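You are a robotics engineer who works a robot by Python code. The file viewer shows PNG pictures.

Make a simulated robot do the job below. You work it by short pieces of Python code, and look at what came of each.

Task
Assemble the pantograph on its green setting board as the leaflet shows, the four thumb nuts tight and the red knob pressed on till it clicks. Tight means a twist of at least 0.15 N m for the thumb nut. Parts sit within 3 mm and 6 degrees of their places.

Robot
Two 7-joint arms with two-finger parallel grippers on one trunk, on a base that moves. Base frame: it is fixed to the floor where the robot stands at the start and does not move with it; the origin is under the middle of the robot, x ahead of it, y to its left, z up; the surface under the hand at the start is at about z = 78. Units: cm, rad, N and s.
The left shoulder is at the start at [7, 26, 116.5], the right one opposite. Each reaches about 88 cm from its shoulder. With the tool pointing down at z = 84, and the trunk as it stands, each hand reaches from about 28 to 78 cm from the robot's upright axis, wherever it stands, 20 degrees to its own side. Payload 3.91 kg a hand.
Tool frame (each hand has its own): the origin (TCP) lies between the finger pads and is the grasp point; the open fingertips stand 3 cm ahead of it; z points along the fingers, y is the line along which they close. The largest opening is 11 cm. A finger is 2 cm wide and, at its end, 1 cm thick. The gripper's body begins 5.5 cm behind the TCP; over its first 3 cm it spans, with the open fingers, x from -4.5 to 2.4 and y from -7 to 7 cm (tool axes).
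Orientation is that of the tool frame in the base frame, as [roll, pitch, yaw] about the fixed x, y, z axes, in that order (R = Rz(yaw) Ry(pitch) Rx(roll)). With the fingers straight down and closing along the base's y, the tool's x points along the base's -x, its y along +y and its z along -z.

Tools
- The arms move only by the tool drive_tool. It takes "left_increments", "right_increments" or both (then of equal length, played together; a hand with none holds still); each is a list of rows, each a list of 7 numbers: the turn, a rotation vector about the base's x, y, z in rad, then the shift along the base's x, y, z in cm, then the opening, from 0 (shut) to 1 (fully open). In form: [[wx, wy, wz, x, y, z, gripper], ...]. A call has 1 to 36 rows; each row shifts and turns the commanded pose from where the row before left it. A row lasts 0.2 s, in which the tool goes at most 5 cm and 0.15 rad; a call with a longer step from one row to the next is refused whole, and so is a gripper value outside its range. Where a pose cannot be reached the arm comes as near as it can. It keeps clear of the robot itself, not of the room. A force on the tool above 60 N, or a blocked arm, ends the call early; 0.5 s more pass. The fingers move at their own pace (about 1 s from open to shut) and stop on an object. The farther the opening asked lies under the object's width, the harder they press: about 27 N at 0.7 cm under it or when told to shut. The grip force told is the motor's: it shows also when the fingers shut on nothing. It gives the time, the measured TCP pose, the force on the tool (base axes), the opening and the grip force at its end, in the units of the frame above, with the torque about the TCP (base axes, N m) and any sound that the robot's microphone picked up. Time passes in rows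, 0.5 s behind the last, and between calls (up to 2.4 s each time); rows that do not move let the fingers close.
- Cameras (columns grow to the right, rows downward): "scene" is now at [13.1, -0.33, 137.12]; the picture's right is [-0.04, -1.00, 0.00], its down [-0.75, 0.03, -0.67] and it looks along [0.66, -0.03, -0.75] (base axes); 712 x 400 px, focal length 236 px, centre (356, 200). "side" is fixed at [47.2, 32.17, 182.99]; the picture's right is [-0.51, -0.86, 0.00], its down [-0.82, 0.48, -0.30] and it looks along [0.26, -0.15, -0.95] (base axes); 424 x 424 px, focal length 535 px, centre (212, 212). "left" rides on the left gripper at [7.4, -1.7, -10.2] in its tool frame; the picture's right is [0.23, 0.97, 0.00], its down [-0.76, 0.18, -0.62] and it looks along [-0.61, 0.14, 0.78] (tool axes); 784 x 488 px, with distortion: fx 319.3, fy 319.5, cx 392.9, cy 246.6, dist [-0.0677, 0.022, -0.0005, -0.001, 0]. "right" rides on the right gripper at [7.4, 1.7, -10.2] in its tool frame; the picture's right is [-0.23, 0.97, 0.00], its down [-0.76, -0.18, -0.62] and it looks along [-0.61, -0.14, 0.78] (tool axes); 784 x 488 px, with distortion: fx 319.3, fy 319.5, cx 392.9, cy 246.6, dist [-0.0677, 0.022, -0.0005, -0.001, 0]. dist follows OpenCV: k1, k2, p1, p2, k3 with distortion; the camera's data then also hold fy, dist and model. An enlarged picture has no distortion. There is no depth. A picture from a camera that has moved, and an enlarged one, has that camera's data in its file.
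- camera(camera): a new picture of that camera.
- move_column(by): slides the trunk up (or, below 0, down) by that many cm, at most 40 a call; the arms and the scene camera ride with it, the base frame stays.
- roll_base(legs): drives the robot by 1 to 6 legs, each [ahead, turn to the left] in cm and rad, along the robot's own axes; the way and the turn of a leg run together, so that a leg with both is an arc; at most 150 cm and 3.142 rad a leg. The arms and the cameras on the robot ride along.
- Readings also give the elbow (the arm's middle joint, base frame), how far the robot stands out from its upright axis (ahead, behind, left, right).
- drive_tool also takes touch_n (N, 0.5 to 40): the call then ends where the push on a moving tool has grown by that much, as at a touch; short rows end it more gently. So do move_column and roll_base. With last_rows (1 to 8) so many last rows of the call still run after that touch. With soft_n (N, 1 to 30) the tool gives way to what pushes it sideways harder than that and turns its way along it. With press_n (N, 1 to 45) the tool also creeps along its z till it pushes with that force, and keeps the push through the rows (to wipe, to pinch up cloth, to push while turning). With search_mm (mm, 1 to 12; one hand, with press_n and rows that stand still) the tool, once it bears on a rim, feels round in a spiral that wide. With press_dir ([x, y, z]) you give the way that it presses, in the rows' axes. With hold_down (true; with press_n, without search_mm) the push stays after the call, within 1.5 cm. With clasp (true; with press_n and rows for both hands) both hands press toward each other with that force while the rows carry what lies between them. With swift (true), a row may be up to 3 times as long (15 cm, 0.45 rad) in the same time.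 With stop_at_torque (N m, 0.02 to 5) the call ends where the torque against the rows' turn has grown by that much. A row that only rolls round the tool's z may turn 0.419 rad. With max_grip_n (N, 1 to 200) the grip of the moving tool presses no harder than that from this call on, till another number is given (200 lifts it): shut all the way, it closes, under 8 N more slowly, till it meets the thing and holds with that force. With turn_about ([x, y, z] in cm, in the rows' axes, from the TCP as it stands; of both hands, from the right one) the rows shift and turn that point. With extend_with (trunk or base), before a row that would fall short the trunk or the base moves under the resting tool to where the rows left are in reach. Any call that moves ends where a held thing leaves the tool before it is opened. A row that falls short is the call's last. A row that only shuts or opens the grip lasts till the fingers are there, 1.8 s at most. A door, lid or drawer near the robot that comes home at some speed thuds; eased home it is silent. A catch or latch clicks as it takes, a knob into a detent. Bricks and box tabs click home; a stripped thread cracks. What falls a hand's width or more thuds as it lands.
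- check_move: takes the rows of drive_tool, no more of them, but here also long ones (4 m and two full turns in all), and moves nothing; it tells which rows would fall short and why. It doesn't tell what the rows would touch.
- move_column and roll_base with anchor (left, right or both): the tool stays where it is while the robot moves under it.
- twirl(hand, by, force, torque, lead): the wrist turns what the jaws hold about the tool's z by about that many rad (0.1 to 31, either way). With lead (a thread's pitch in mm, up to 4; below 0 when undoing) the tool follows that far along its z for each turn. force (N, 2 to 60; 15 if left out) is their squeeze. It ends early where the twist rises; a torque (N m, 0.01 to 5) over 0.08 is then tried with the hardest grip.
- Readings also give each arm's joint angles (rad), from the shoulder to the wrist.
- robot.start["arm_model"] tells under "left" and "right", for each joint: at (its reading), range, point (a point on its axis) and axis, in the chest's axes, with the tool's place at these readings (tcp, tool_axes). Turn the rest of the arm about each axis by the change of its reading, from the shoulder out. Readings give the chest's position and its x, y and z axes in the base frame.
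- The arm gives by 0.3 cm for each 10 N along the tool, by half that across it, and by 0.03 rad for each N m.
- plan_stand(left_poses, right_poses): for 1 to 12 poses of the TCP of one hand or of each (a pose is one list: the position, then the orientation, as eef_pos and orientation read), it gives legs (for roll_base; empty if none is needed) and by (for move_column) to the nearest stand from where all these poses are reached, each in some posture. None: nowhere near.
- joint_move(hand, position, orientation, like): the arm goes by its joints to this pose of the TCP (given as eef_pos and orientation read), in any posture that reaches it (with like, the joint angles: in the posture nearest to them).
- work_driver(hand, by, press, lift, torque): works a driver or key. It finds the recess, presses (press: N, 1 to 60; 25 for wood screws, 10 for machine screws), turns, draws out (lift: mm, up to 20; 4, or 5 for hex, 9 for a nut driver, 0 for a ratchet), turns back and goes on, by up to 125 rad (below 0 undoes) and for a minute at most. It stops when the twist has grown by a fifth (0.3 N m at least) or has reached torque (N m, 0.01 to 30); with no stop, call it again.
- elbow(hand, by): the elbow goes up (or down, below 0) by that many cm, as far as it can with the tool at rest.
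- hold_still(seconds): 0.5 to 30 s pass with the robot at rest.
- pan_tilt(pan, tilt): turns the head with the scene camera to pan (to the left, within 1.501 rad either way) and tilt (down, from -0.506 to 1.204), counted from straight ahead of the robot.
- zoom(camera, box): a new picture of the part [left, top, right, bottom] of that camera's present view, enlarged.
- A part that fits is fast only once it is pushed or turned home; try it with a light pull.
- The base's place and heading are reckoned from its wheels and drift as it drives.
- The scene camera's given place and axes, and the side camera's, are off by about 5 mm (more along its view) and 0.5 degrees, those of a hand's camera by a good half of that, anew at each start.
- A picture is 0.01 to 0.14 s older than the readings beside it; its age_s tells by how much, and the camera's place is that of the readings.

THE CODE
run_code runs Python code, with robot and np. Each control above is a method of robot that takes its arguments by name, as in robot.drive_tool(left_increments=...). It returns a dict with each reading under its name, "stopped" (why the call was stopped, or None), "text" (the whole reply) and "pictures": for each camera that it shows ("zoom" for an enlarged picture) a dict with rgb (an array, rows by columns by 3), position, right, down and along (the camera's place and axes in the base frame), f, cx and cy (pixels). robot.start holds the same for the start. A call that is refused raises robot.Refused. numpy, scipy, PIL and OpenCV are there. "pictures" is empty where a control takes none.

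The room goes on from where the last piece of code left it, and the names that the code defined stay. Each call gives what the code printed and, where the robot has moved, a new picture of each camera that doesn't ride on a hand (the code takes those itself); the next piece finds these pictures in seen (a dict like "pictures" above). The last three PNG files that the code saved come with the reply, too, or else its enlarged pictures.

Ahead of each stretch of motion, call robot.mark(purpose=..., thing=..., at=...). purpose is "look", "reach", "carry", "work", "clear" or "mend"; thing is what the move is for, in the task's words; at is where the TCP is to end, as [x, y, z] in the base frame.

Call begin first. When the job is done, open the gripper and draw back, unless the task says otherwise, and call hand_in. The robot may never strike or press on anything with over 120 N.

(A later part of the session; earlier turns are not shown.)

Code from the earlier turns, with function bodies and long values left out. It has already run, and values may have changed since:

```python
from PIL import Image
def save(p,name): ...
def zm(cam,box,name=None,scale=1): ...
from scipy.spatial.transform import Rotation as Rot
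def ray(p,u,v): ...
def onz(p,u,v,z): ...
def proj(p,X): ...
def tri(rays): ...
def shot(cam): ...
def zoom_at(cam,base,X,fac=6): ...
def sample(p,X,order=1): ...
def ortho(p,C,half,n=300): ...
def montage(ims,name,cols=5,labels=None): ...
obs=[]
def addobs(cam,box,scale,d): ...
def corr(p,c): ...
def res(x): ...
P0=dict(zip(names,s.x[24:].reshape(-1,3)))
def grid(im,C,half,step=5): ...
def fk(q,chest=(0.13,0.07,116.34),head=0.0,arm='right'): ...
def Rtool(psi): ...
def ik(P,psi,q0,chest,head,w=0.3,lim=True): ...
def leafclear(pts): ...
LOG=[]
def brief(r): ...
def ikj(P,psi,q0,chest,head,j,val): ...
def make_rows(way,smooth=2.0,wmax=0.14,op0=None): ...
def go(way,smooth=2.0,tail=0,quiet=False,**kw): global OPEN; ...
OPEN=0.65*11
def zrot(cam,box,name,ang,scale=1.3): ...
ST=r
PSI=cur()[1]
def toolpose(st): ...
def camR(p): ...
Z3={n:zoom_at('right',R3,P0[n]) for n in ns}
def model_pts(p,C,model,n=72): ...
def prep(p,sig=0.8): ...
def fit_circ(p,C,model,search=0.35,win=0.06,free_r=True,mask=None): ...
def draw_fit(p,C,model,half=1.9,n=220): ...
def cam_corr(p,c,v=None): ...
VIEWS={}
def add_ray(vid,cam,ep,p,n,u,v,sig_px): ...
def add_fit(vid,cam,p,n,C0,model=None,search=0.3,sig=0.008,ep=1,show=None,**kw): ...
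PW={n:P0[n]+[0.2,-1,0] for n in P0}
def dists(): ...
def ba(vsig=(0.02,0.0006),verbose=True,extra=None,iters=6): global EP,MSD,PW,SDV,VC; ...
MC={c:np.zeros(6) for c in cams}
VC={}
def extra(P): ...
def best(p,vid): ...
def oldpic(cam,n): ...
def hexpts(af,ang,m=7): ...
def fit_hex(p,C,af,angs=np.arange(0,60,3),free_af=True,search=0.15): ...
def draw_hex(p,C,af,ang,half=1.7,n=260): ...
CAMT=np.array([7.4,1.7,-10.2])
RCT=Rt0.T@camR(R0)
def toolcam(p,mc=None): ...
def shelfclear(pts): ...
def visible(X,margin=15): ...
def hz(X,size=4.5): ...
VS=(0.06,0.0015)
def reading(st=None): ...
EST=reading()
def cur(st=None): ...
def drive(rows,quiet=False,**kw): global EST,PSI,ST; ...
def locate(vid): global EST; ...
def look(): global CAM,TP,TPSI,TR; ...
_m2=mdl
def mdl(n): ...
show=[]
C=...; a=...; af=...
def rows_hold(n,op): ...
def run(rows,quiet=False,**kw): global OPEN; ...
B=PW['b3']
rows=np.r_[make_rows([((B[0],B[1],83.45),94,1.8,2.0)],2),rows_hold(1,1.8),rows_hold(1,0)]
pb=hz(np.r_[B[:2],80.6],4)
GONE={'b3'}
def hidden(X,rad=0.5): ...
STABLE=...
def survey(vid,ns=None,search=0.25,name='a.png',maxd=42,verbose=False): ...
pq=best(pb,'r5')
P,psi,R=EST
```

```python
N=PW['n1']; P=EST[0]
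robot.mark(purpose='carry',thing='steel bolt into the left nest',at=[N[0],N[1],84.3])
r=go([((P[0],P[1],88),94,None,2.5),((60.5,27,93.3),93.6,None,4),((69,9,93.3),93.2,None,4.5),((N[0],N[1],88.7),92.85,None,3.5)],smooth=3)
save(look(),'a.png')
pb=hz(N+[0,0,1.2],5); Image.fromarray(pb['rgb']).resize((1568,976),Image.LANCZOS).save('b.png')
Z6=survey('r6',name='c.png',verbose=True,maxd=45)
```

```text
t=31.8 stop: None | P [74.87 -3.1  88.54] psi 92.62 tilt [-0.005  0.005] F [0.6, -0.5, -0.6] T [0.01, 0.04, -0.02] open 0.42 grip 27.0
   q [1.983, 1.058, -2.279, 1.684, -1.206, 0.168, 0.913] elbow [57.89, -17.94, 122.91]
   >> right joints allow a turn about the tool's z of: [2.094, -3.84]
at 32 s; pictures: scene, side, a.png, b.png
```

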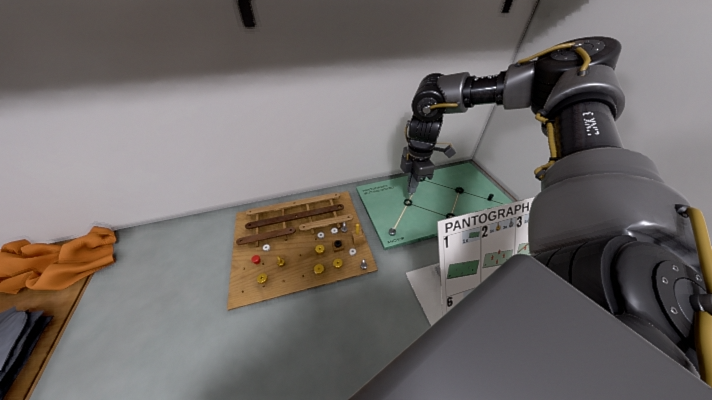

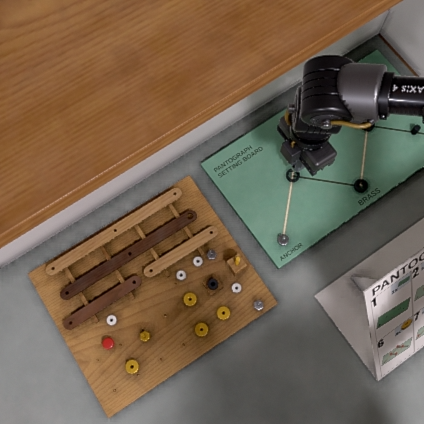

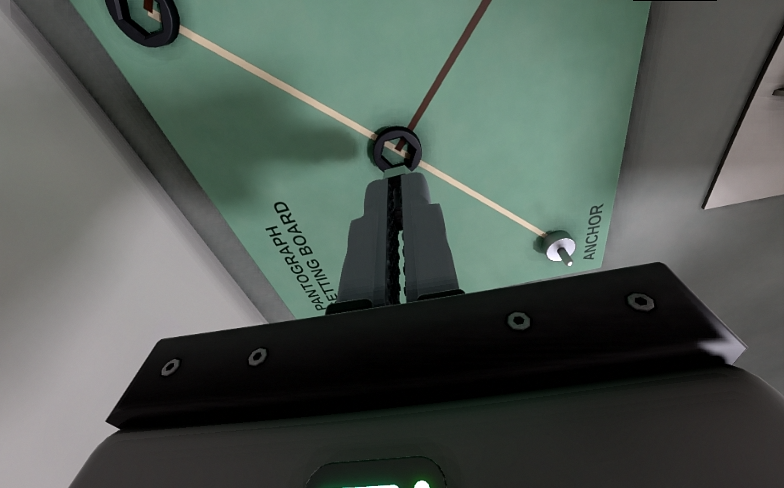

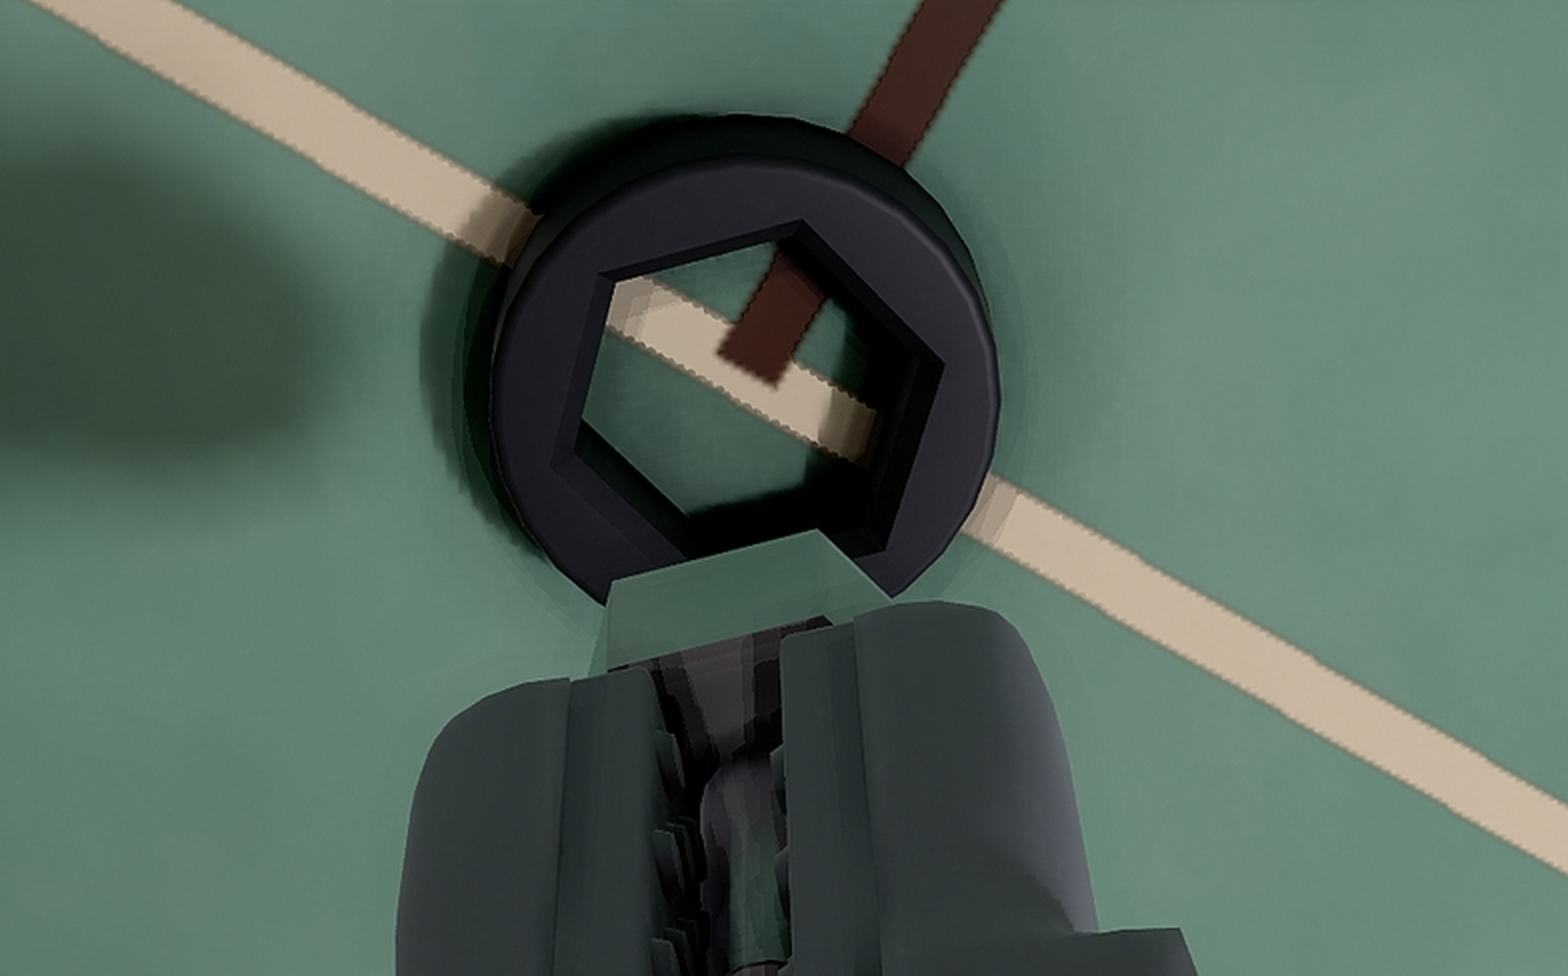

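```python
def refine_hex(p,C,af,ang,faces=range(6),win=0.06,free_af=True):
    q=prep(p); C=np.array(C,float); e=max(0.012,1.2*np.linalg.norm(C-p['position'])/p['f'])
    for it in range(4):
        M,N=hexpts(af,ang,11); k=np.isin(np.repeat(np.arange(6),11),list(faces)); M,N=M[k],N[k]
        t=np.linspace(-win,win,41); X=(C+M)[:,None]+N[:,None]*t[None,:,None]
        G=np.linalg.norm(sample(q,X+N[:,None]*e*.6)-sample(q,X-N[:,None]*e*.6),axis=-1)
        kk=G.argmax(1); gm=G.max(1); W=np.clip(G-0.7*gm[:,None],0,None)*(abs(t[None]-t[kk][:,None])<1.2*e); off=(W*t).sum(1)/(W.sum(1)+1e-9)
        w=np.minimum(gm/np.median(gm),1.0)*((kk>0)&(kk<40))
        A=np.c_[N[:,:2],M[:,0]*N[:,1]-M[:,1]*N[:,0],np.full(len(M),0.5*free_af)]; ww=w.copy()
        for j in range(8):
            x=np.linalg.lstsq(A*ww[:,None],off*ww,rcond=1e-3)[0]; rr=off-A@x; ww=w/np.sqrt(1+(rr/(0.5*e))**2)
        C[:2]+=x[:2]; ang+=np.degrees(x[2]); af+=x[3]; win=max(win*0.7,2.5*e)
    return C,ang,af,float(np.median(abs(rr)))
pq=cam_corr(pb,MC['right']); N=PW['n1']
cs=np.array([onz(pq,u/2,v/2,N[2]) for u,v in [(598,273),(803,219),(944,364),(886,551),(551,467)]]); c0=(cs[0]+cs[3]+cs[2]+cs[4])/4
print(c0-N,np.linalg.norm(cs-c0,axis=1)*np.sqrt(3),(np.degrees(np.arctan2(*(cs-c0)[:,[1,0]].T))+30)%60)
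C,a,af,e=refine_hex(pq,c0,2.0,34.5,faces=[0,2,3,4,5],win=0.04); print(C-N,a,af,e)
ims=[draw_hex(pq,C,af,a,1.7,400)]
print('floor cross',[onz(pq,748/2,371/2,z)-C for z in (79.9,80.0,80.1)])
pa=hz(PW['anchor']-[0,0,1],4); p2=hz(PW['n2'],4)
ims+=[np.clip(255*(ortho(cam_corr(pa,MC['right']),PW['anchor']-[0,0,1.7],2.5,400)/255.)**0.7,0,255).astype(np.uint8),draw_hex(cam_corr(p2,MC['right']),PW['n2'],af,a,1.7,400)]
montage(ims,'a.png'); Image.fromarray(pa['rgb']).resize((1568,976),Image.LANCZOS).save('b.png')
```

```text
[0.176 0.038 0.   ] [1.986 1.979 1.963 1.988 1.968] [34.539 34.462 34.747 34.655 34.756]
[0.178 0.037 0.   ] 34.58134219544109 1.9802849307214636 0.00046977444914527566
floor cross [array([-0.012,  0.103, -0.88 ]), array([-0.017,  0.063, -0.78 ]), array([-0.023,  0.022, -0.68 ])]
at 32 s; pictures: a.png, b.png
```

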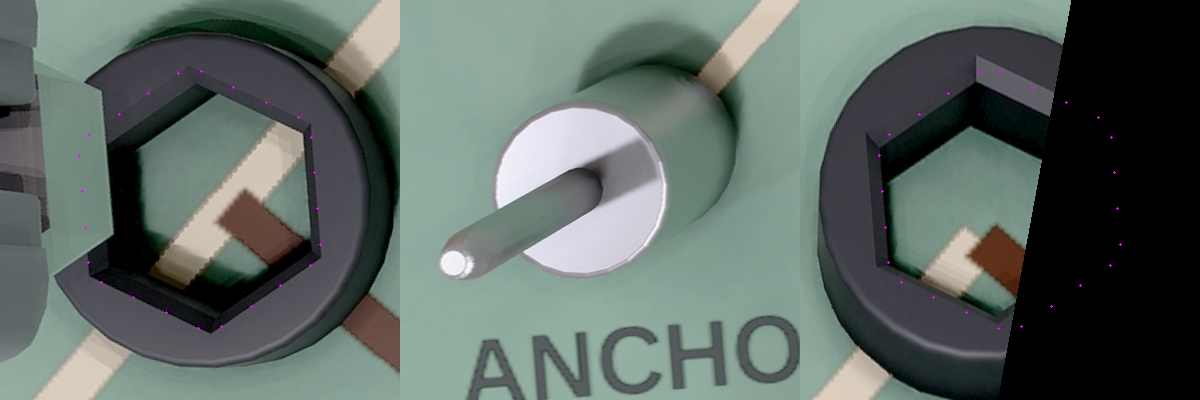

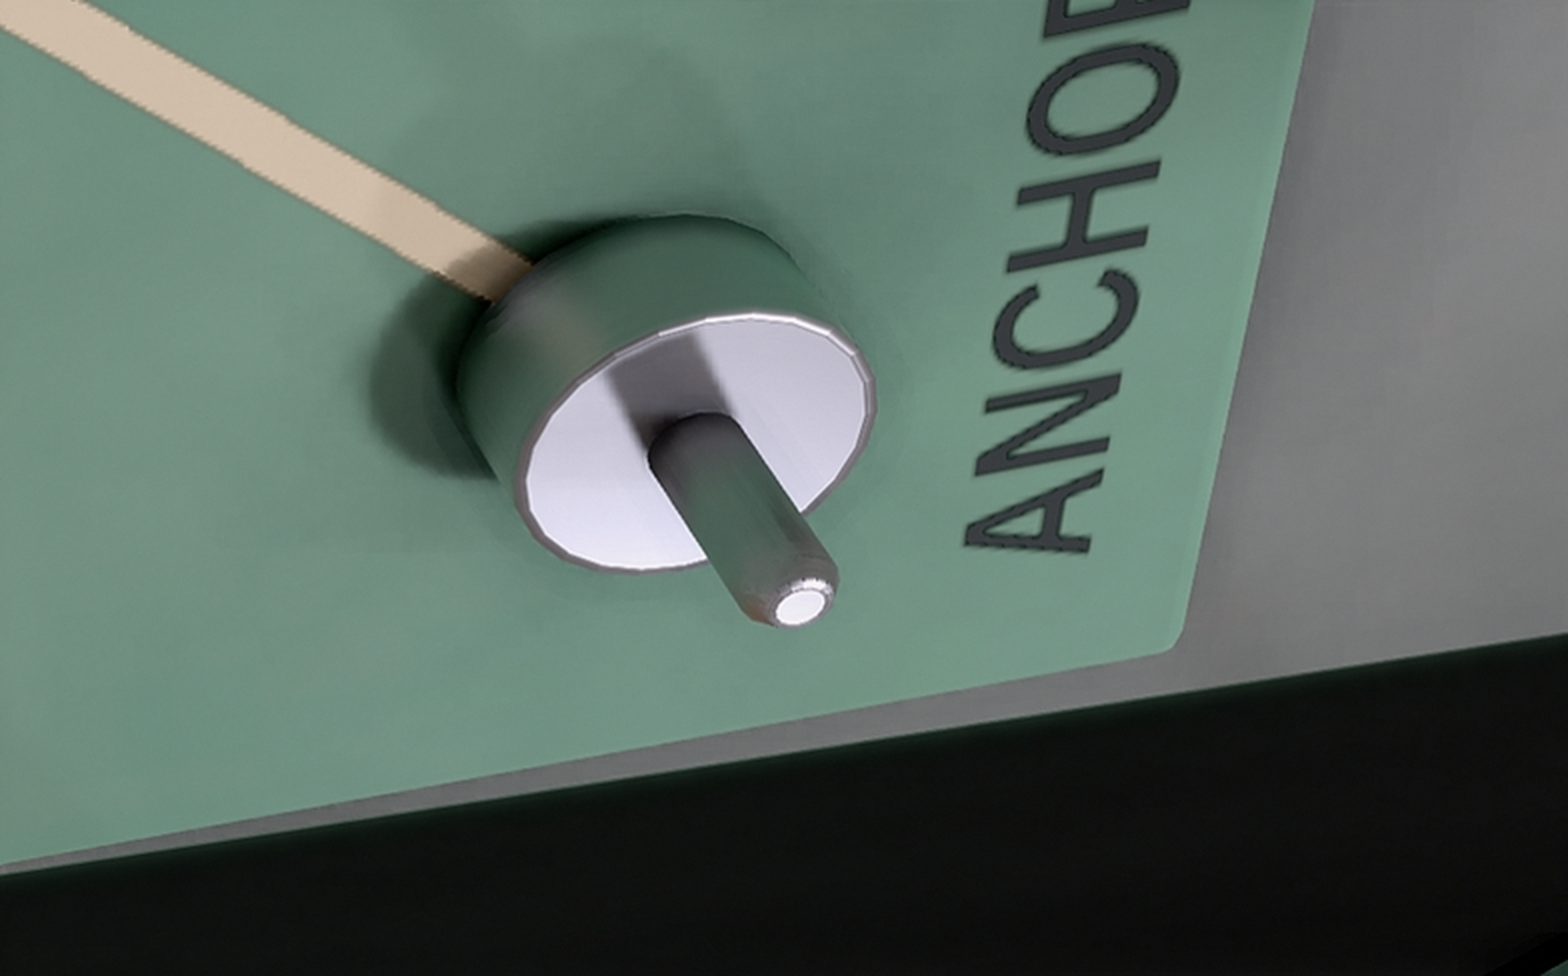

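```python
def add_pt(vid,p,n,C,sig=0.008,cam='right'):
    u,v=proj(cam_corr(p,MC[cam]),C); add_ray(vid,cam,1,p,n,u,v,max(sig*p['f']/np.linalg.norm(C-p['position']),0.35))
add_pt('r6',pb,'n1',C)
C2,a2,af2,e2=refine_hex(cam_corr(p2,MC['right']),PW['n2']+[0.13,0.06,0],1.98,34.6,faces=[0,1,2],win=0.06,free_af=False); print(C2-PW['n2'],a2,e2); add_pt('r6',p2,'n2',C2,0.015)
_m3=mdl
def mdl(n):
    if n=='anchor': return [(0.14,0,'all')]
    if n=='adisc': return [(1.05,0,'all')]
    return _m3(n)
PW['adisc']=PW['anchor']-[0,0,1.6]; show=[]
print(add_fit('r6','right',pa,'anchor',PW['anchor'],search=0.45,show=show)); print(add_fit('r6','right',pa,'adisc',PW['adisc'],search=0.45,show=show))
print(add_fit('right0','right',[o[1] for o in obs if o[0]=='right' and o[2]=='anchor'][0],'adisc',P0['anchor']-[0,0,1.6],search=0.3,show=show,ep=0,sig=0.02,free_r=False))
def extra(P):
    r=[(np.linalg.norm(P[a][:2]-P[b][:2])-14)/0.01 for a,b in [('anchor','n1'),('n1','n2'),('n2','n3'),('n3','nb'),('nb','n1'),('LLl','LLm'),('LLm','LLr'),('LDl','LDm'),('LDm','LDr'),('SLl','SLr'),('SDl','SDr')] if a in P and b in P]
    r+=list((P['anchor']-P['adisc'])[:2]/0.005)+list((P['anchor']+P['n2']-2*P['n1'])[:2]/0.01)+list((P['n1']+P['n3']-P['n2']-P['nb'])[:2]/0.01)
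    for g in [('n1','n2','n3','nb'),('sp1','sp2','sp3','sp4'),('nutA','nutB','nutC','nutD'),('LLl','LLm','LLr','LDl','LDm','LDr','SLl','SLr','SDl','SDr'),('b1','b2','b3','bb')]:
        r+=[(P[n][2]-P[g[0]][2])/0.012 for n in g[1:]]
    return r
ba(vsig=VS,extra=extra,verbose=4); locate('r6')
for n in ['anchor','adisc','n1','n2','n3','nb','b1','b2','bb','sp1','nutA','LLm']: print(n,PW[n],SDV[n])
def held_bolt(p,c1,c2,zt=4.34):
    q=toolcam(p); c1=onz(q,*c1,zt); c2=onz(q,*c2,zt); d=c2-c1; m=(c1+c2)/2; n=np.array([-d[1],d[0],0])/np.linalg.norm(d); n*=np.sign(n[0])
    return m-n*0.85,-np.degrees(np.arctan2(n[1],n[0])),np.linalg.norm(d)
print(held_bolt(pb,(612/2,581/2),(818/2,529/2)))
montage([s[0] for s in show],'a.png')
```

```text
[0.162 0.009 0.   ] 34.64989831174481 0.018274471956573484
(array([64.383,  6.297, 82.465]), array([0.139]), 0.0018586324482909196)
(array([64.324,  6.358, 80.865]), array([1.051]), 0.01091195044283435)
(array([63.651,  7.046, 81.051]), array([1.05]), 0.016702611167748016)
right mount [-0.266, 0.0442, 0.29, -0.0026, 0.0015, -0.0028] +- [0.0785, 0.1177, 0.1099, 0.0009, 0.0012, 0.0013] epoch [ 0.625 -0.946  0.105  0.     0.    -0.011]
s3 19 rms 0.32 vc [ 0.012 -0.006 -0.007] [ 0.613 -0.034 -0.041]
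r4 12 rms 0.28 vc [-0.041 -0.051  0.123] [-0.411 -0.894  1.796]
r5 7 rms 0.18 vc [ 0.02   0.012 -0.023] [ 0.027  1.401 -1.738]
r6 4 rms 0.76 vc [ 0.043 -0.024 -0.014] [-0.55   1.353 -0.879]
located [74.862 -2.98  88.584] psi 92.68 tilt [-0.005  0.009] | plan-loc [-0.11  0.    0.12] 0.17 read-loc [ 0.01 -0.12 -0.04] -0.05 cam-loc [0.06 0.01 0.  ] -0.09
anchor [64.244  6.227 82.491] [0.085 0.088 0.14 ]
adisc [64.243  6.224 80.982] [0.085 0.088 0.141]
n1 [74.819 -2.941 80.773] [0.088 0.091 0.141]
n2 [ 85.4   -12.107  80.773] [0.093 0.097 0.142]
n3 [ 76.455 -22.876  80.773] [0.102 0.093 0.141]
nb [ 65.871 -13.714  80.772] [0.095 0.089 0.141]
b1 [55.88  16.991 82.807] [0.084 0.089 0.141]
b2 [68.938 19.748 82.808] [0.089 0.092 0.141]
bb [61.727 38.595 82.807] [0.093 0.091 0.141]
sp1 [60.86 18.93 79.81] [0.081 0.087 0.139]
nutA [57.969 23.605 80.291] [0.082 0.086 0.139]
LLm [82.762 33.93  80.599] [0.087 0.095 0.14 ]
(array([-0.038,  0.024,  4.34 ]), np.float64(2.221037395647667), np.float64(0.9862498463452634))
at 32 s; pictures: a.png
```

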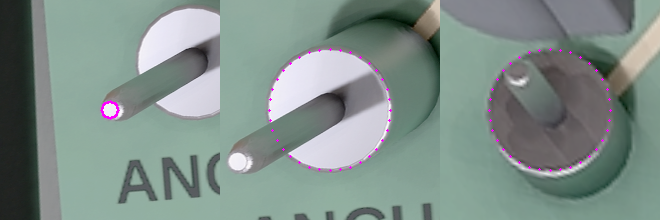

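```python
def tcp_for(X,held,psi): return np.array(X)-Rtool(psi)@np.array(held)
HB=np.array([-0.04,0.02,4.34]); ZB=80.1
G=tcp_for(np.r_[PW['n1'][:2],ZB],HB,92.4); print(G)
r=go([(G+[0,0,1.6],92.4,None,0.6),(G+[0,0,-0.15],92.4,None,0.3)],smooth=1.5,touch_n=5)
save(look(),'a.png')
pb=hz(PW['n1']+[0,0,0.5],5); Image.fromarray(pb['rgb']).resize((1568,976),Image.LANCZOS).save('b.png'); print(TP,TPSI,TR[:2,2])
```

```text
[74.841 -2.98  84.44 ]
t=34.6 stop: None | P [74.9  -3.07 84.24] psi 92.68 tilt [ 0.001 -0.006] F [-1.6, 0.2, -0.7] T [0.03, 0.03, -0.01] open 0.42 grip 27.1
   q [1.826, 1.054, -2.213, 1.648, -1.148, 0.091, 0.901] elbow [58.6, -17.25, 120.46]
   >> right joints allow a turn about the tool's z of: [2.094, -3.84]
[74.831 -2.895 84.341] 92.64619519573964 [ 0.    -0.003]
at 35 s; pictures: scene, side, a.png, b.png
```

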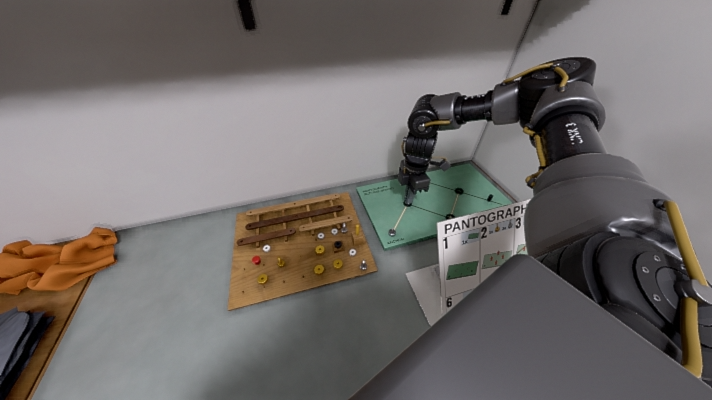

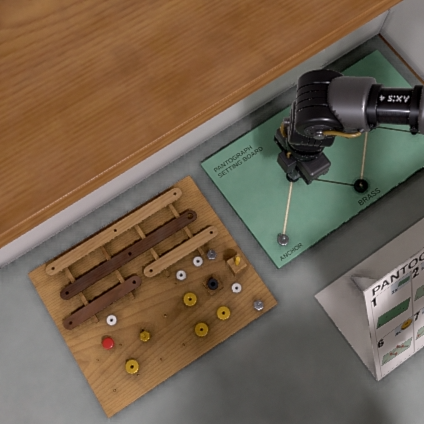

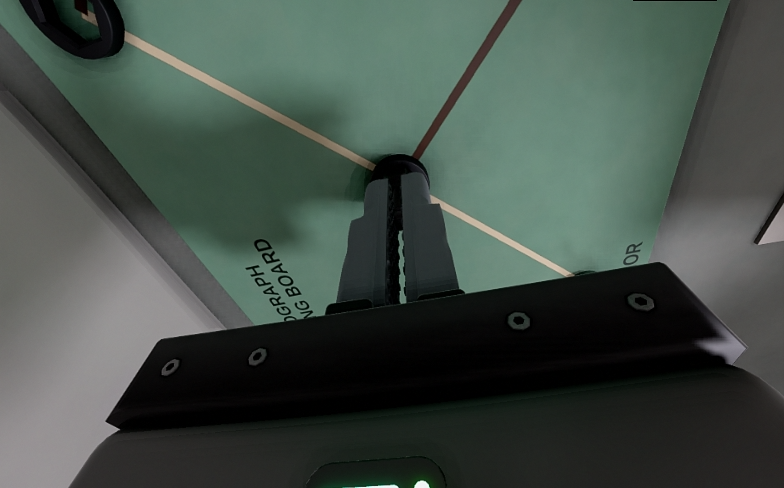

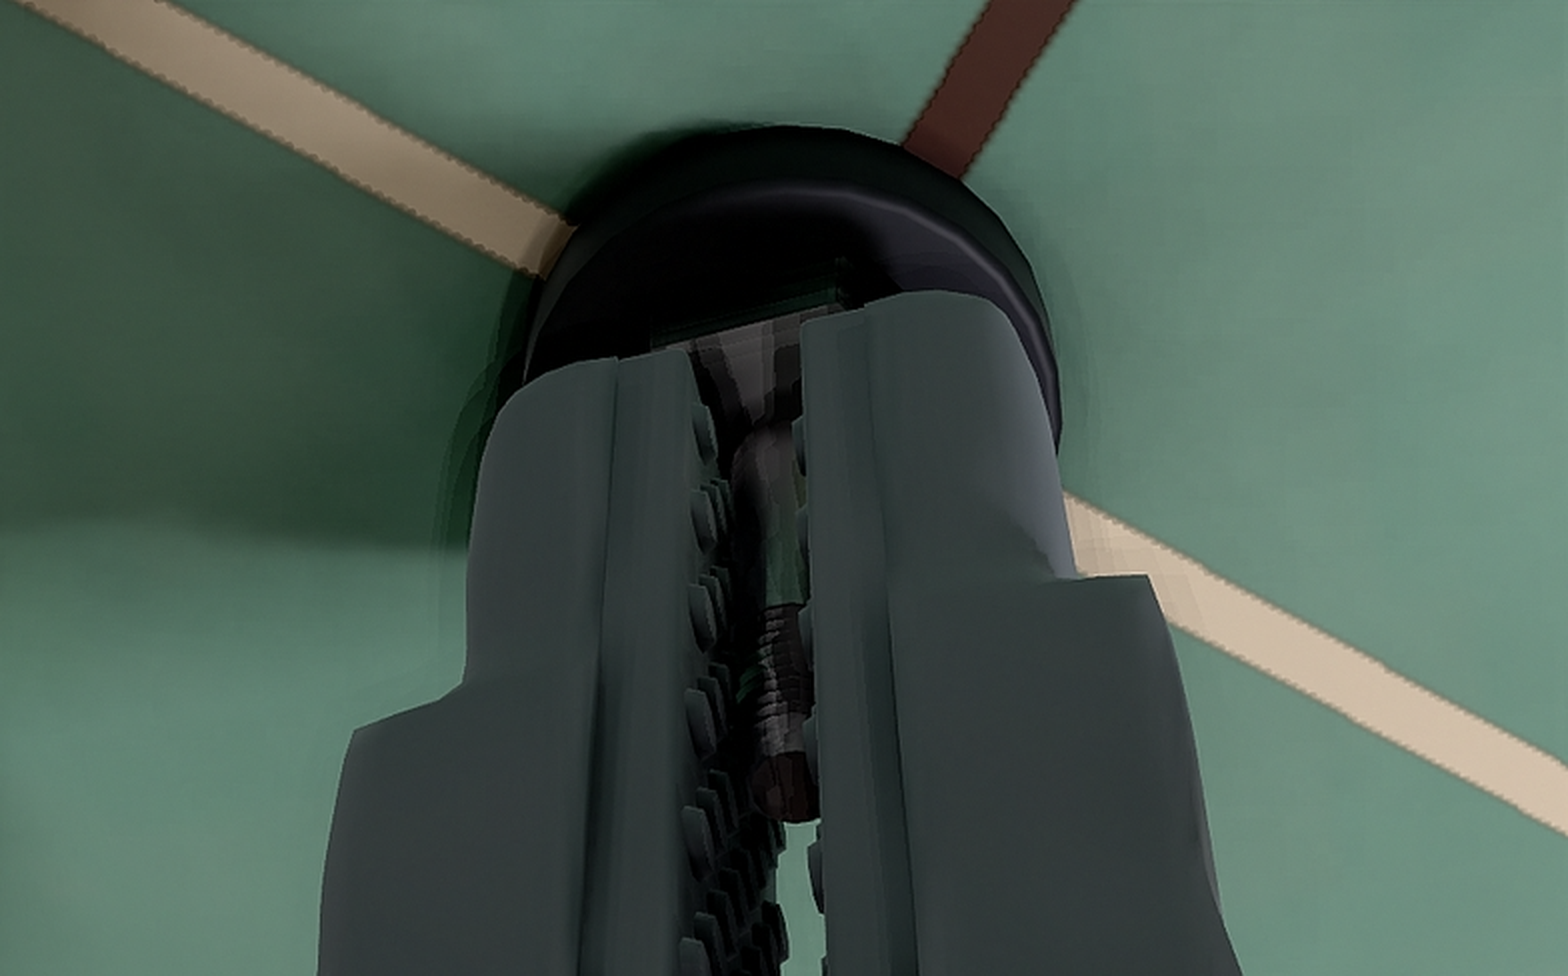

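```python
print([onz(toolcam(CAM),u,v,-5.5) for u,v in[(158,338),(665,262)]],[ (lambda o,d:o+d*(2.4-o[0])/d[0])(*ray(toolcam(CAM),u,v)) for u,v in[(158,338),(665,262),(106,421),(747,348)]])
_mr=make_rows
def make_rows(way,smooth=2.0,wmax=0.14,op0=None):
    global EST
    rows=_mr(way,smooth,wmax,op0); rows[0,:2]*=0.5; return rows
_dr=drive
def drive(rows,quiet=False,**kw):
    global EST
    r=_dr(rows,quiet=quiet,**kw); EST=(EST[0],EST[1],Rtool(EST[1])); return r
EST=(EST[0],EST[1],TR)
P=EST[0]; B=PW['b2']
robot.mark(purpose='clear',thing='steel bolt in the left nest',at=[P[0],P[1],88.5])
run(rows_hold(1,1.8),quiet=True)
robot.mark(purpose='reach',thing='second steel bolt',at=[B[0],B[1],83.7])
r=go([((P[0],P[1],89.5),92.4,None,2.5),((72,12,92),93,None,4),((B[0],B[1],91.5),94,None,3.5),((B[0],B[1],88),94,None,2)],smooth=2.5)
save(look(),'a.png')
Z=survey('r7',name='c.png',verbose=True)
pb=hz(B-[0,0,1.5]); save(pb,'b.png')
```

```text
[array([ 2.233, -5.654, -5.5  ]), array([ 2.177,  5.708, -5.5  ])] [array([ 2.4 , -5.42, -5.65]), array([ 2.4  ,  5.518, -5.697]), array([ 2.4  , -5.337, -7.548]), array([ 2.4  ,  5.469, -7.539])]
t=38.9 stop: None | P [68.82 19.75 87.98] psi 93.83 tilt [ 0.005 -0.005] F [0.4, -0.2, -0.7] T [0.03, -0.01, 0.0] open 1.81 grip 0.1
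   q [1.791, 0.616, -2.019, 1.861, -1.222, 0.079, 1.525] elbow [64.8, -2.04, 122.6]
   >> right joints allow a turn about the tool's z of: [1.396, -4.538]
LDr [-0.159  0.028] [0.671] 0.0026 
LLr [-0.192  0.023] [0.345] 0.0008 
SLr [-0.145  0.034] [0.353] 0.0048 
nutA [-0.095  0.054] [0.353 1.163] 0.0098 
nutB [-0.087  0.035] [0.35  1.157] 0.0093 REJECT
sp1 [-0.088  0.041] [0.334 0.891] 0.002 
sp2 [-0.111  0.02 ] [0.333 0.892] 0.0023 
holder [-0.071  0.019] [0.453 1.01 ] 0.0084
at 39 s; pictures: scene, side, a.png, c.png, b.png
```

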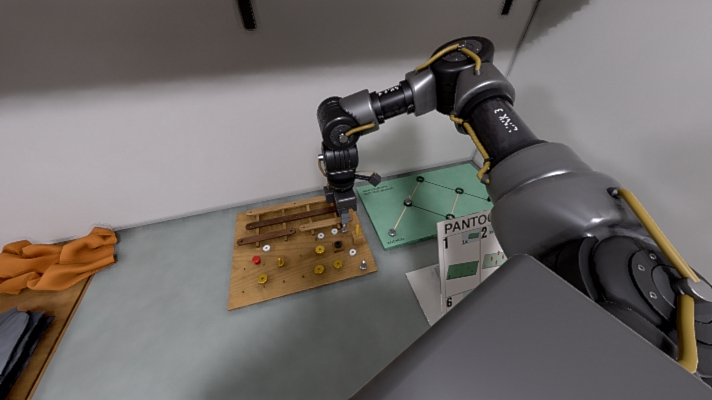

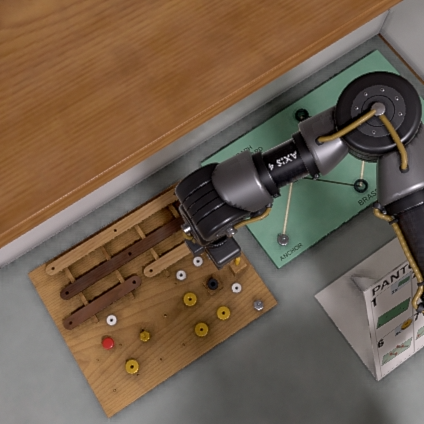

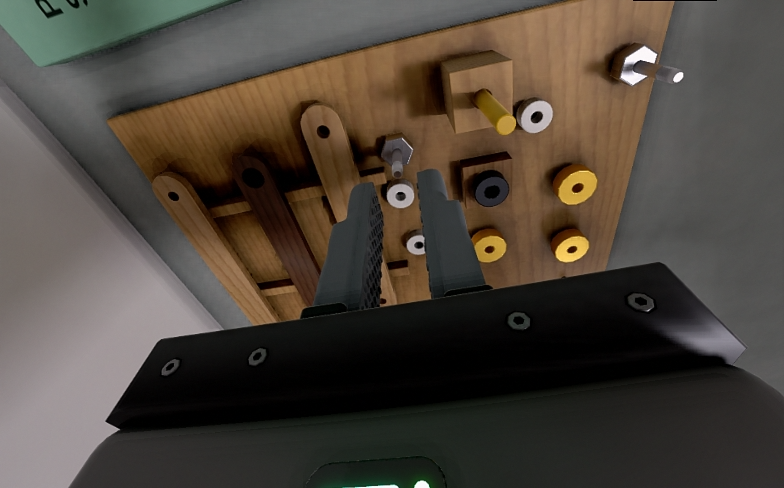

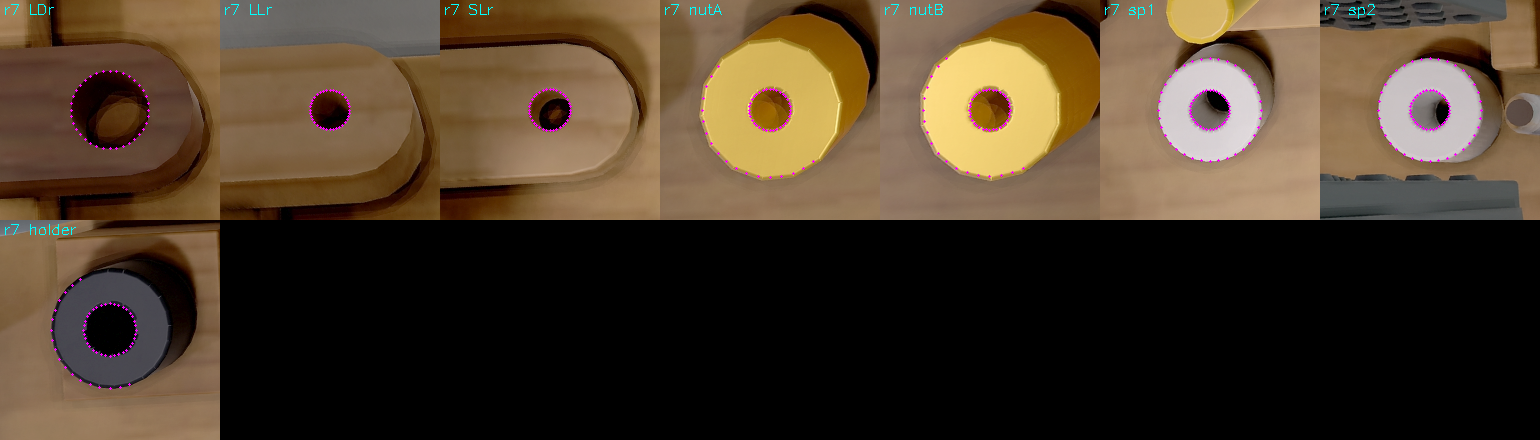

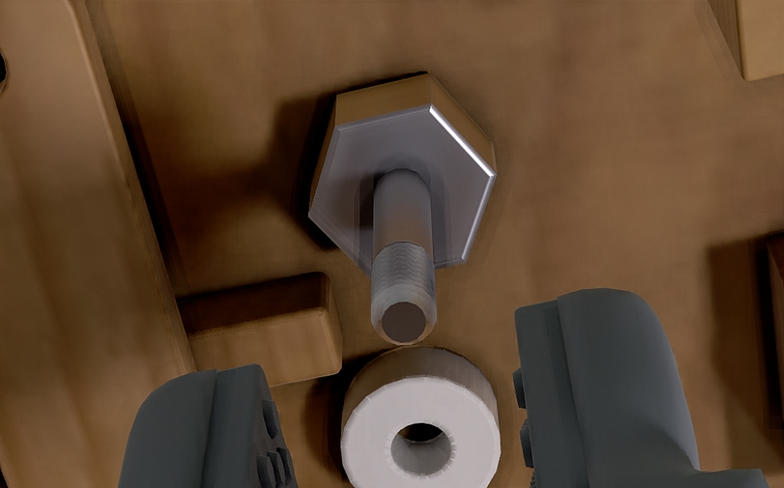

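```python
_m4=mdl
def mdl(n):
    if n=='pencil': return [(0.36,0,'far')]
    return _m4(n)
show=[]
print(add_fit('r7','right',pb,'b2',PW['b2'],search=0.2,show=show))
p1=hz(PW['b1']-[0,0,1.5]); print(add_fit('r7','right',p1,'b1',PW['b1'],search=0.25,show=show))
pp=hz(PW['pencil']); print(fit_circ(cam_corr(pp,MC['right']),PW['pencil'],[(0.36,0,'all')],search=0.2))
ba(vsig=VS,extra=extra,verbose=2); locate('r7')
HEX={}
for n,p,a0 in [('b2',pb,33.5),('b1',p1,57)]:
    q=best(p,'r7'); C,a,af,e=refine_hex(q,PW[n]-[0,0,2.92],1.7,a0); print(n,PW[n],C-PW[n],a,af,e); HEX[n]=a; show.append((draw_hex(q,C,af,a),n))
montage([s[0] for s in show],'c.png')
B=PW['b2']; assert np.linalg.norm(B[:2]-EST[0][:2])<0.4
robot.mark(purpose='reach',thing='second steel bolt',at=[B[0],B[1],83.7])
r=run(np.r_[make_rows([((B[0],B[1],83.7),94,1.6,2.0)],2),rows_hold(1,1.6),rows_hold(1,0)])
assert 0.3<r['right_opening']<0.7
GONE.add('b2'); look(); Z=survey('r8',name=None); ba(vsig=VS,extra=extra,verbose=1); P,psi,R=locate('r8')
HB=R.T@(B-[0,0,3.8]-P); HA=HEX['b2']-psi; print('held',HB,HA%60)
N=PW['n2']; ps=94+((34.6-HA-94+30)%60-30); G=tcp_for(np.r_[N[:2],80.05],HB,ps); print(G,ps)
robot.mark(purpose='carry',thing='steel bolt into the far nest',at=G.tolist())
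r=go([((P[0],P[1],89),94,None,2.5),((72,16.5,92),94,None,3),((79,3,92),ps,None,4.5),((G[0]-0.3,G[1],91.5),ps,None,3.5),((G[0],G[1],88.8),ps,None,1.5)],smooth=2.5)
save(look(),'a.png')
pb=hz(N+[0,0,1.2],5); Image.fromarray(pb['rgb']).resize((1568,976),Image.LANCZOS).save('b.png')
```

```text
(array([68.841, 19.826, 82.808]), array([0.197]), 0.0009345398514889111)
(array([55.759, 17.045, 82.807]), array([0.198]), 0.0010965865827733438)
(array([64.417, 16.786, 86.479]), array([0.34]), 0.005306798392607321)
right mount [-0.2695, 0.032, 0.2885, -0.0027, 0.0014, -0.003] +- [0.0779, 0.1171, 0.1096, 0.0009, 0.0012, 0.0012] epoch [ 0.623 -0.945  0.099  0.     0.    -0.01 ]
r6 4 rms 0.76 vc [ 0.06  -0.028  0.002] [-0.627  1.61  -0.669]
r7 9 rms 0.35 vc [-0.063  0.001 -0.055] [-0.17 -1.28 -1.33]
located [68.866 19.817 88.087] psi 93.63 tilt [ 0.005 -0.007] | plan-loc [ 0.07 -0.07 -0.09] 0.37 read-loc [-0.05 -0.07 -0.11] 0.19 cam-loc [-0.07  0.04 -0.05] -0.01
b2 [68.929 19.782 82.819] [ 0.047  0.012 -2.92 ] 33.92311432176187 1.6370469884238132 0.0005527537358289092
b1 [55.844 16.986 82.818] [-0.001 -0.007 -2.92 ] 57.955657935472566 1.5673252016915904 0.0022345422449231763
t=41.0 stop: None | P [69.1  19.66 83.57] psi 94.51 tilt [-0.    -0.002] F [-0.6, -0.4, 0.3] T [-0.01, 0.02, 0.0] open 0.41 grip 26.8
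   q [1.709, 0.602, -2.056, 1.806, -1.152, 0.021, 1.473] elbow [65.16, -1.15, 119.74]
   >> right joints allow a turn about the tool's z of: [1.571, -4.538]
right mount [-0.2668, 0.0353, 0.2932, -0.0026, 0.0016, -0.003] +- [0.0776, 0.1169, 0.1094, 0.0009, 0.0011, 0.0012] epoch [ 0.625 -0.948  0.098  0.     0.001 -0.01 ]
r8 6 rms 0.26 vc [ 0.023  0.004 -0.013] [0.473 0.256 0.218]
located [69.051 19.822 83.66 ] psi 94.47 tilt [-0.001 -0.002] | plan-loc [-0.12 -0.04  0.04] -0.47 read-loc [ 0.05 -0.16 -0.09] 0.04 cam-loc [ 0.03  0.01 -0.01] 0.00
held [0.023 0.118 4.641] 59.448930541086725
[ 85.503 -12.062  84.691] 95.15106945891327
t=44.8 stop: None | P [ 85.52 -12.24  88.63] psi 94.92 tilt [ 0.001 -0.002] F [0.2, 0.1, -0.5] T [0.0, 0.01, 0.0] open 0.41 grip 27.1
   q [1.824, 0.895, -2.321, 0.927, -1.204, 0.45, 0.346] elbow [61.25, -12.38, 121.0]
   >> right joints allow a turn about the tool's z of: [2.793, -3.491]
at 45 s; pictures: scene, side, c.png, a.png, b.png
```

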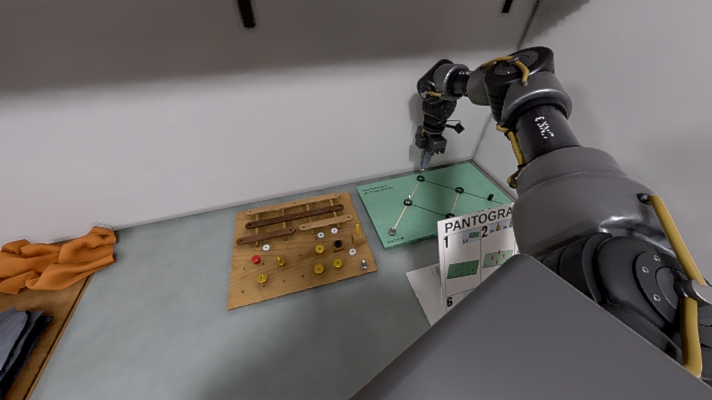

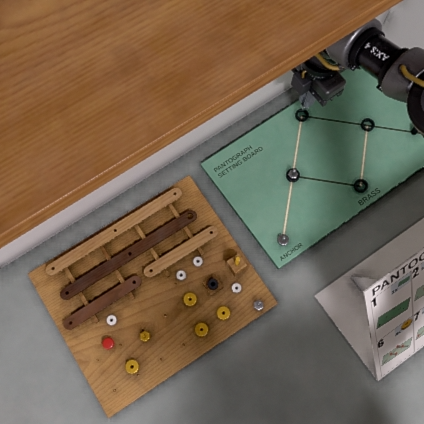

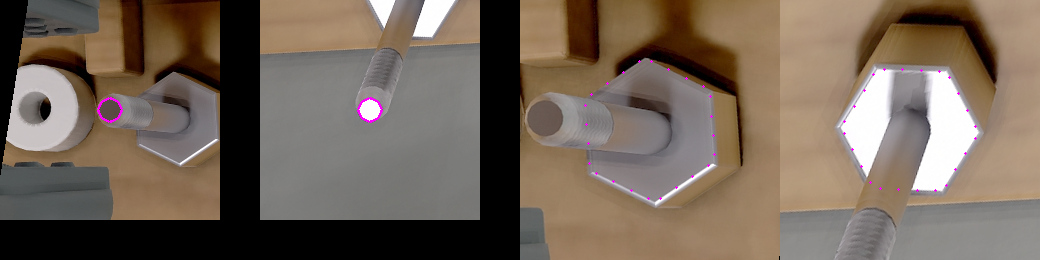

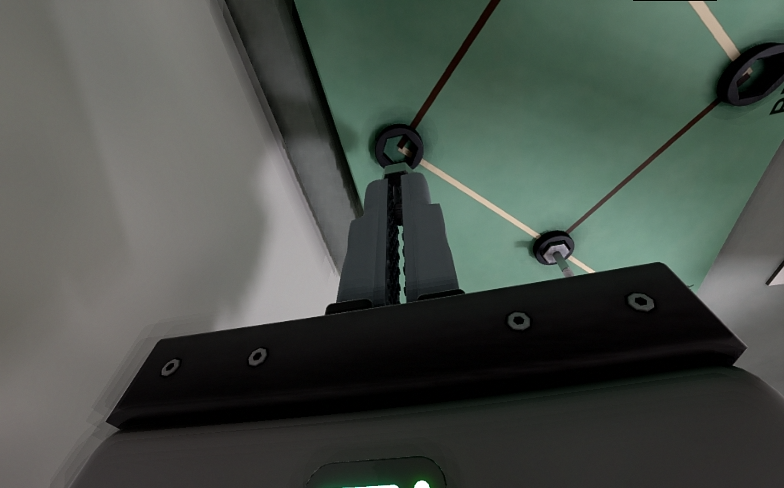

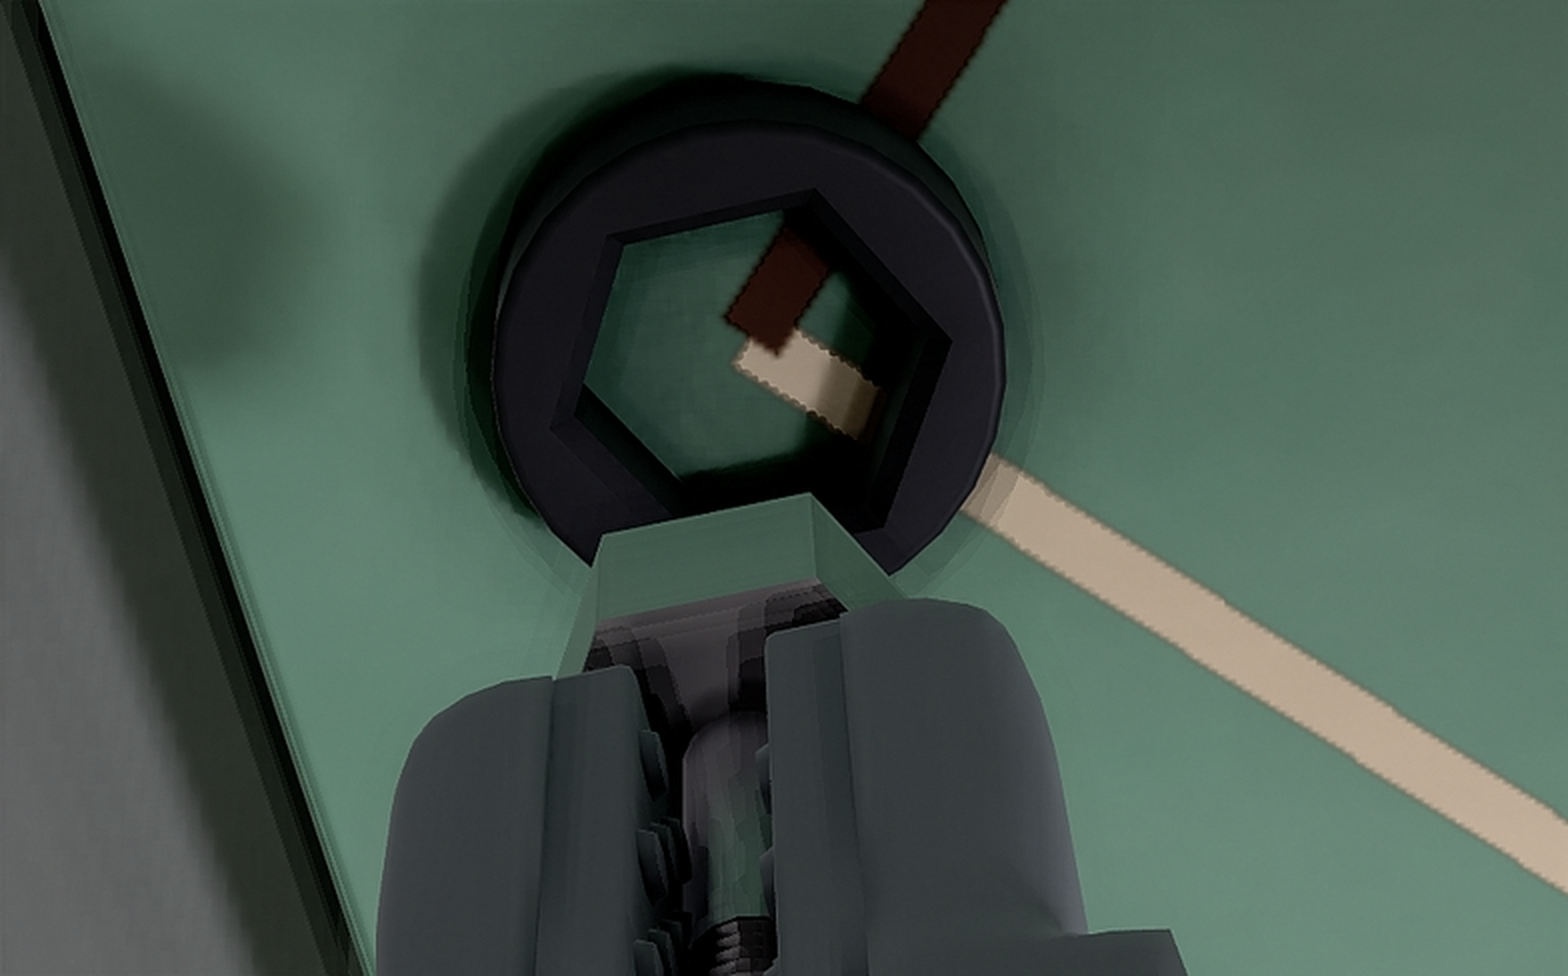

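```python
def nest_obs(vid,n,p=None,faces=range(6),show=None,search=0.25,sig=0.008):
    p=p or hz(PW[n],4); q=cam_corr(p,MC['right']); qq=prep(q,1.0); C=PW[n].copy()
    M,N=hexpts(1.98,34.6,9); k=np.isin(np.repeat(np.arange(6),9),list(faces)); M,N=M[k],N[k]
    th=np.arange(36)*np.pi/18; Nn=np.stack([np.cos(th),np.sin(th),0*th],1)
    g=np.arange(-search,search+1e-6,0.025); D=np.array([[a,b,0] for a in g for b in g]); X=C+D[:,None]+M[None]
    G=np.linalg.norm(sample(qq,X+N*0.025)-sample(qq,X-N*0.025),axis=-1); s=np.minimum(G,14).mean(1)
    C=C+D[s.argmax()]
    C,a,af,e=refine_hex(q,C,1.98,34.6,faces=faces,win=0.035,free_af=len(list(faces))>3); print(n,(C-PW[n])[:2],'ang %.2f af %.3f e %.4f'%(a,af,e))
    add_pt(vid,p,n,C,sig)
    if show is not None: show.append((draw_hex(q,C,af,a),n))
    return C,a
show=[]
nest_obs('r9','n2',pb,[0,2,3,4,5],show)
nest_obs('r9','nb',None,[0,1,5],show,sig=0.02)
p1=hz(PW['n1']+[0,0,1],5); print(add_fit('r9','right',p1,'n1',PW['n1'],model=[(1.37,-0.02,'far'),(1.37,-0.68,'near')],search=0.25,show=show,sig=0.02))
montage([s[0] for s in show],'a.png'); save(p1,'b.png')
print(held_bolt(pb,(603/2,534/2),(810/2,492/2),4.64))
```

```text
n2 [ 0.139 -0.133] ang 34.68 af 1.983 e 0.0009
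nb [ 0.259 -0.125] ang 34.67 af 1.980 e 0.0031
(array([75.046, -3.172, 80.745]), array([1.417, 1.42 ]), 0.004006737507992445)
(array([0.015, 0.026, 4.64 ]), np.float64(-0.7169890266925182), np.float64(0.9792863871291464))
at 45 s; pictures: a.png, b.png
```

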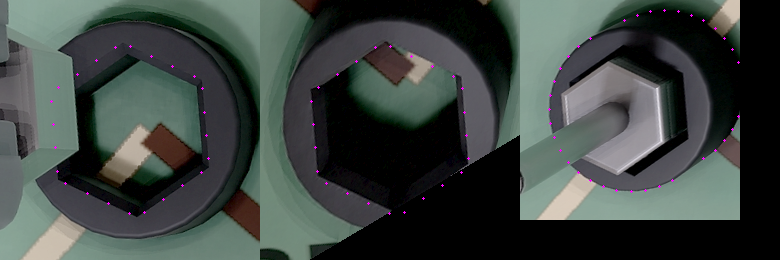

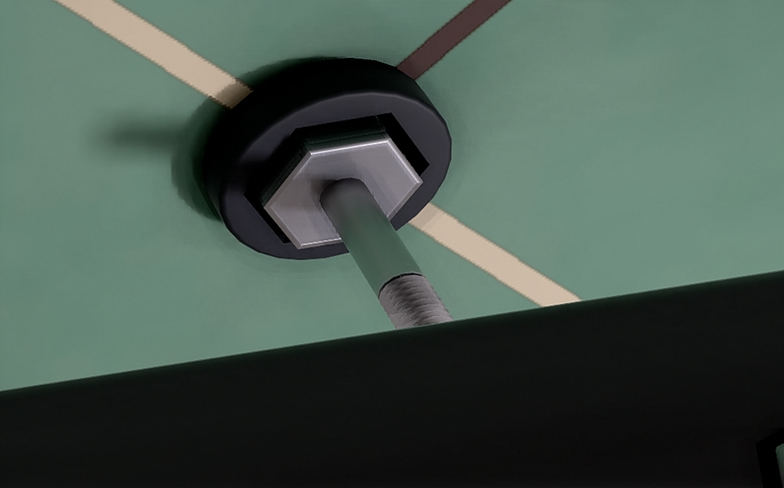

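```python
ba(vsig=VS,extra=extra,verbose=2); locate('r9')
HB=np.array([0.015,0.026,4.64]); ps=95.3
G=tcp_for(np.r_[PW['n2'][:2],80.0],HB,ps); print(G)
r=go([(G+[0,0,1.6],ps,None,0.6),(G+[0,0,-0.2],ps,None,0.3)],smooth=1.5,touch_n=5)
look(); print(TP,TPSI,TR[:2,2])
pb=hz(PW['n2']+[0,0,0.5],5); save(pb,'b.png')
```

```text
right mount [-0.2695, 0.0536, 0.3033, -0.003, 0.0022, -0.0033] +- [0.0775, 0.1165, 0.1093, 0.0009, 0.001, 0.001] epoch [ 0.63  -0.948  0.091  0.     0.001 -0.01 ]
r8 6 rms 0.26 vc [ 0.009 -0.005 -0.008] [0.566 0.11  0.07 ]
r9 3 rms 0.55 vc [ 0.084  0.071 -0.021] [-1.842  1.167  0.62 ]
located [ 85.529 -12.063  88.838] psi 94.78 tilt [0.002 0.001] | plan-loc [-0.03  0.   -0.04] 0.37 read-loc [-0.01 -0.18 -0.21] 0.13 cam-loc [ 0.09 -0.08 -0.07] -0.01
[ 85.455 -12.053  84.64 ]
t=47.5 stop: None | P [ 85.43 -12.27  84.49] psi 95.37 tilt [ 0.003 -0.002] F [-0.9, -0.9, 4.3] T [-0.04, 0.01, -0.01] open 0.41 grip 27.8
   q [1.709, 0.897, -2.244, 0.89, -1.164, 0.412, 0.332] elbow [61.97, -12.21, 117.47]
   >> right joints allow a turn about the tool's z of: [2.967, -3.491]
[ 85.42  -12.093  84.727] 95.31963922893311 [ 0.003 -0.001]
at 48 s; pictures: scene, side, b.png
```

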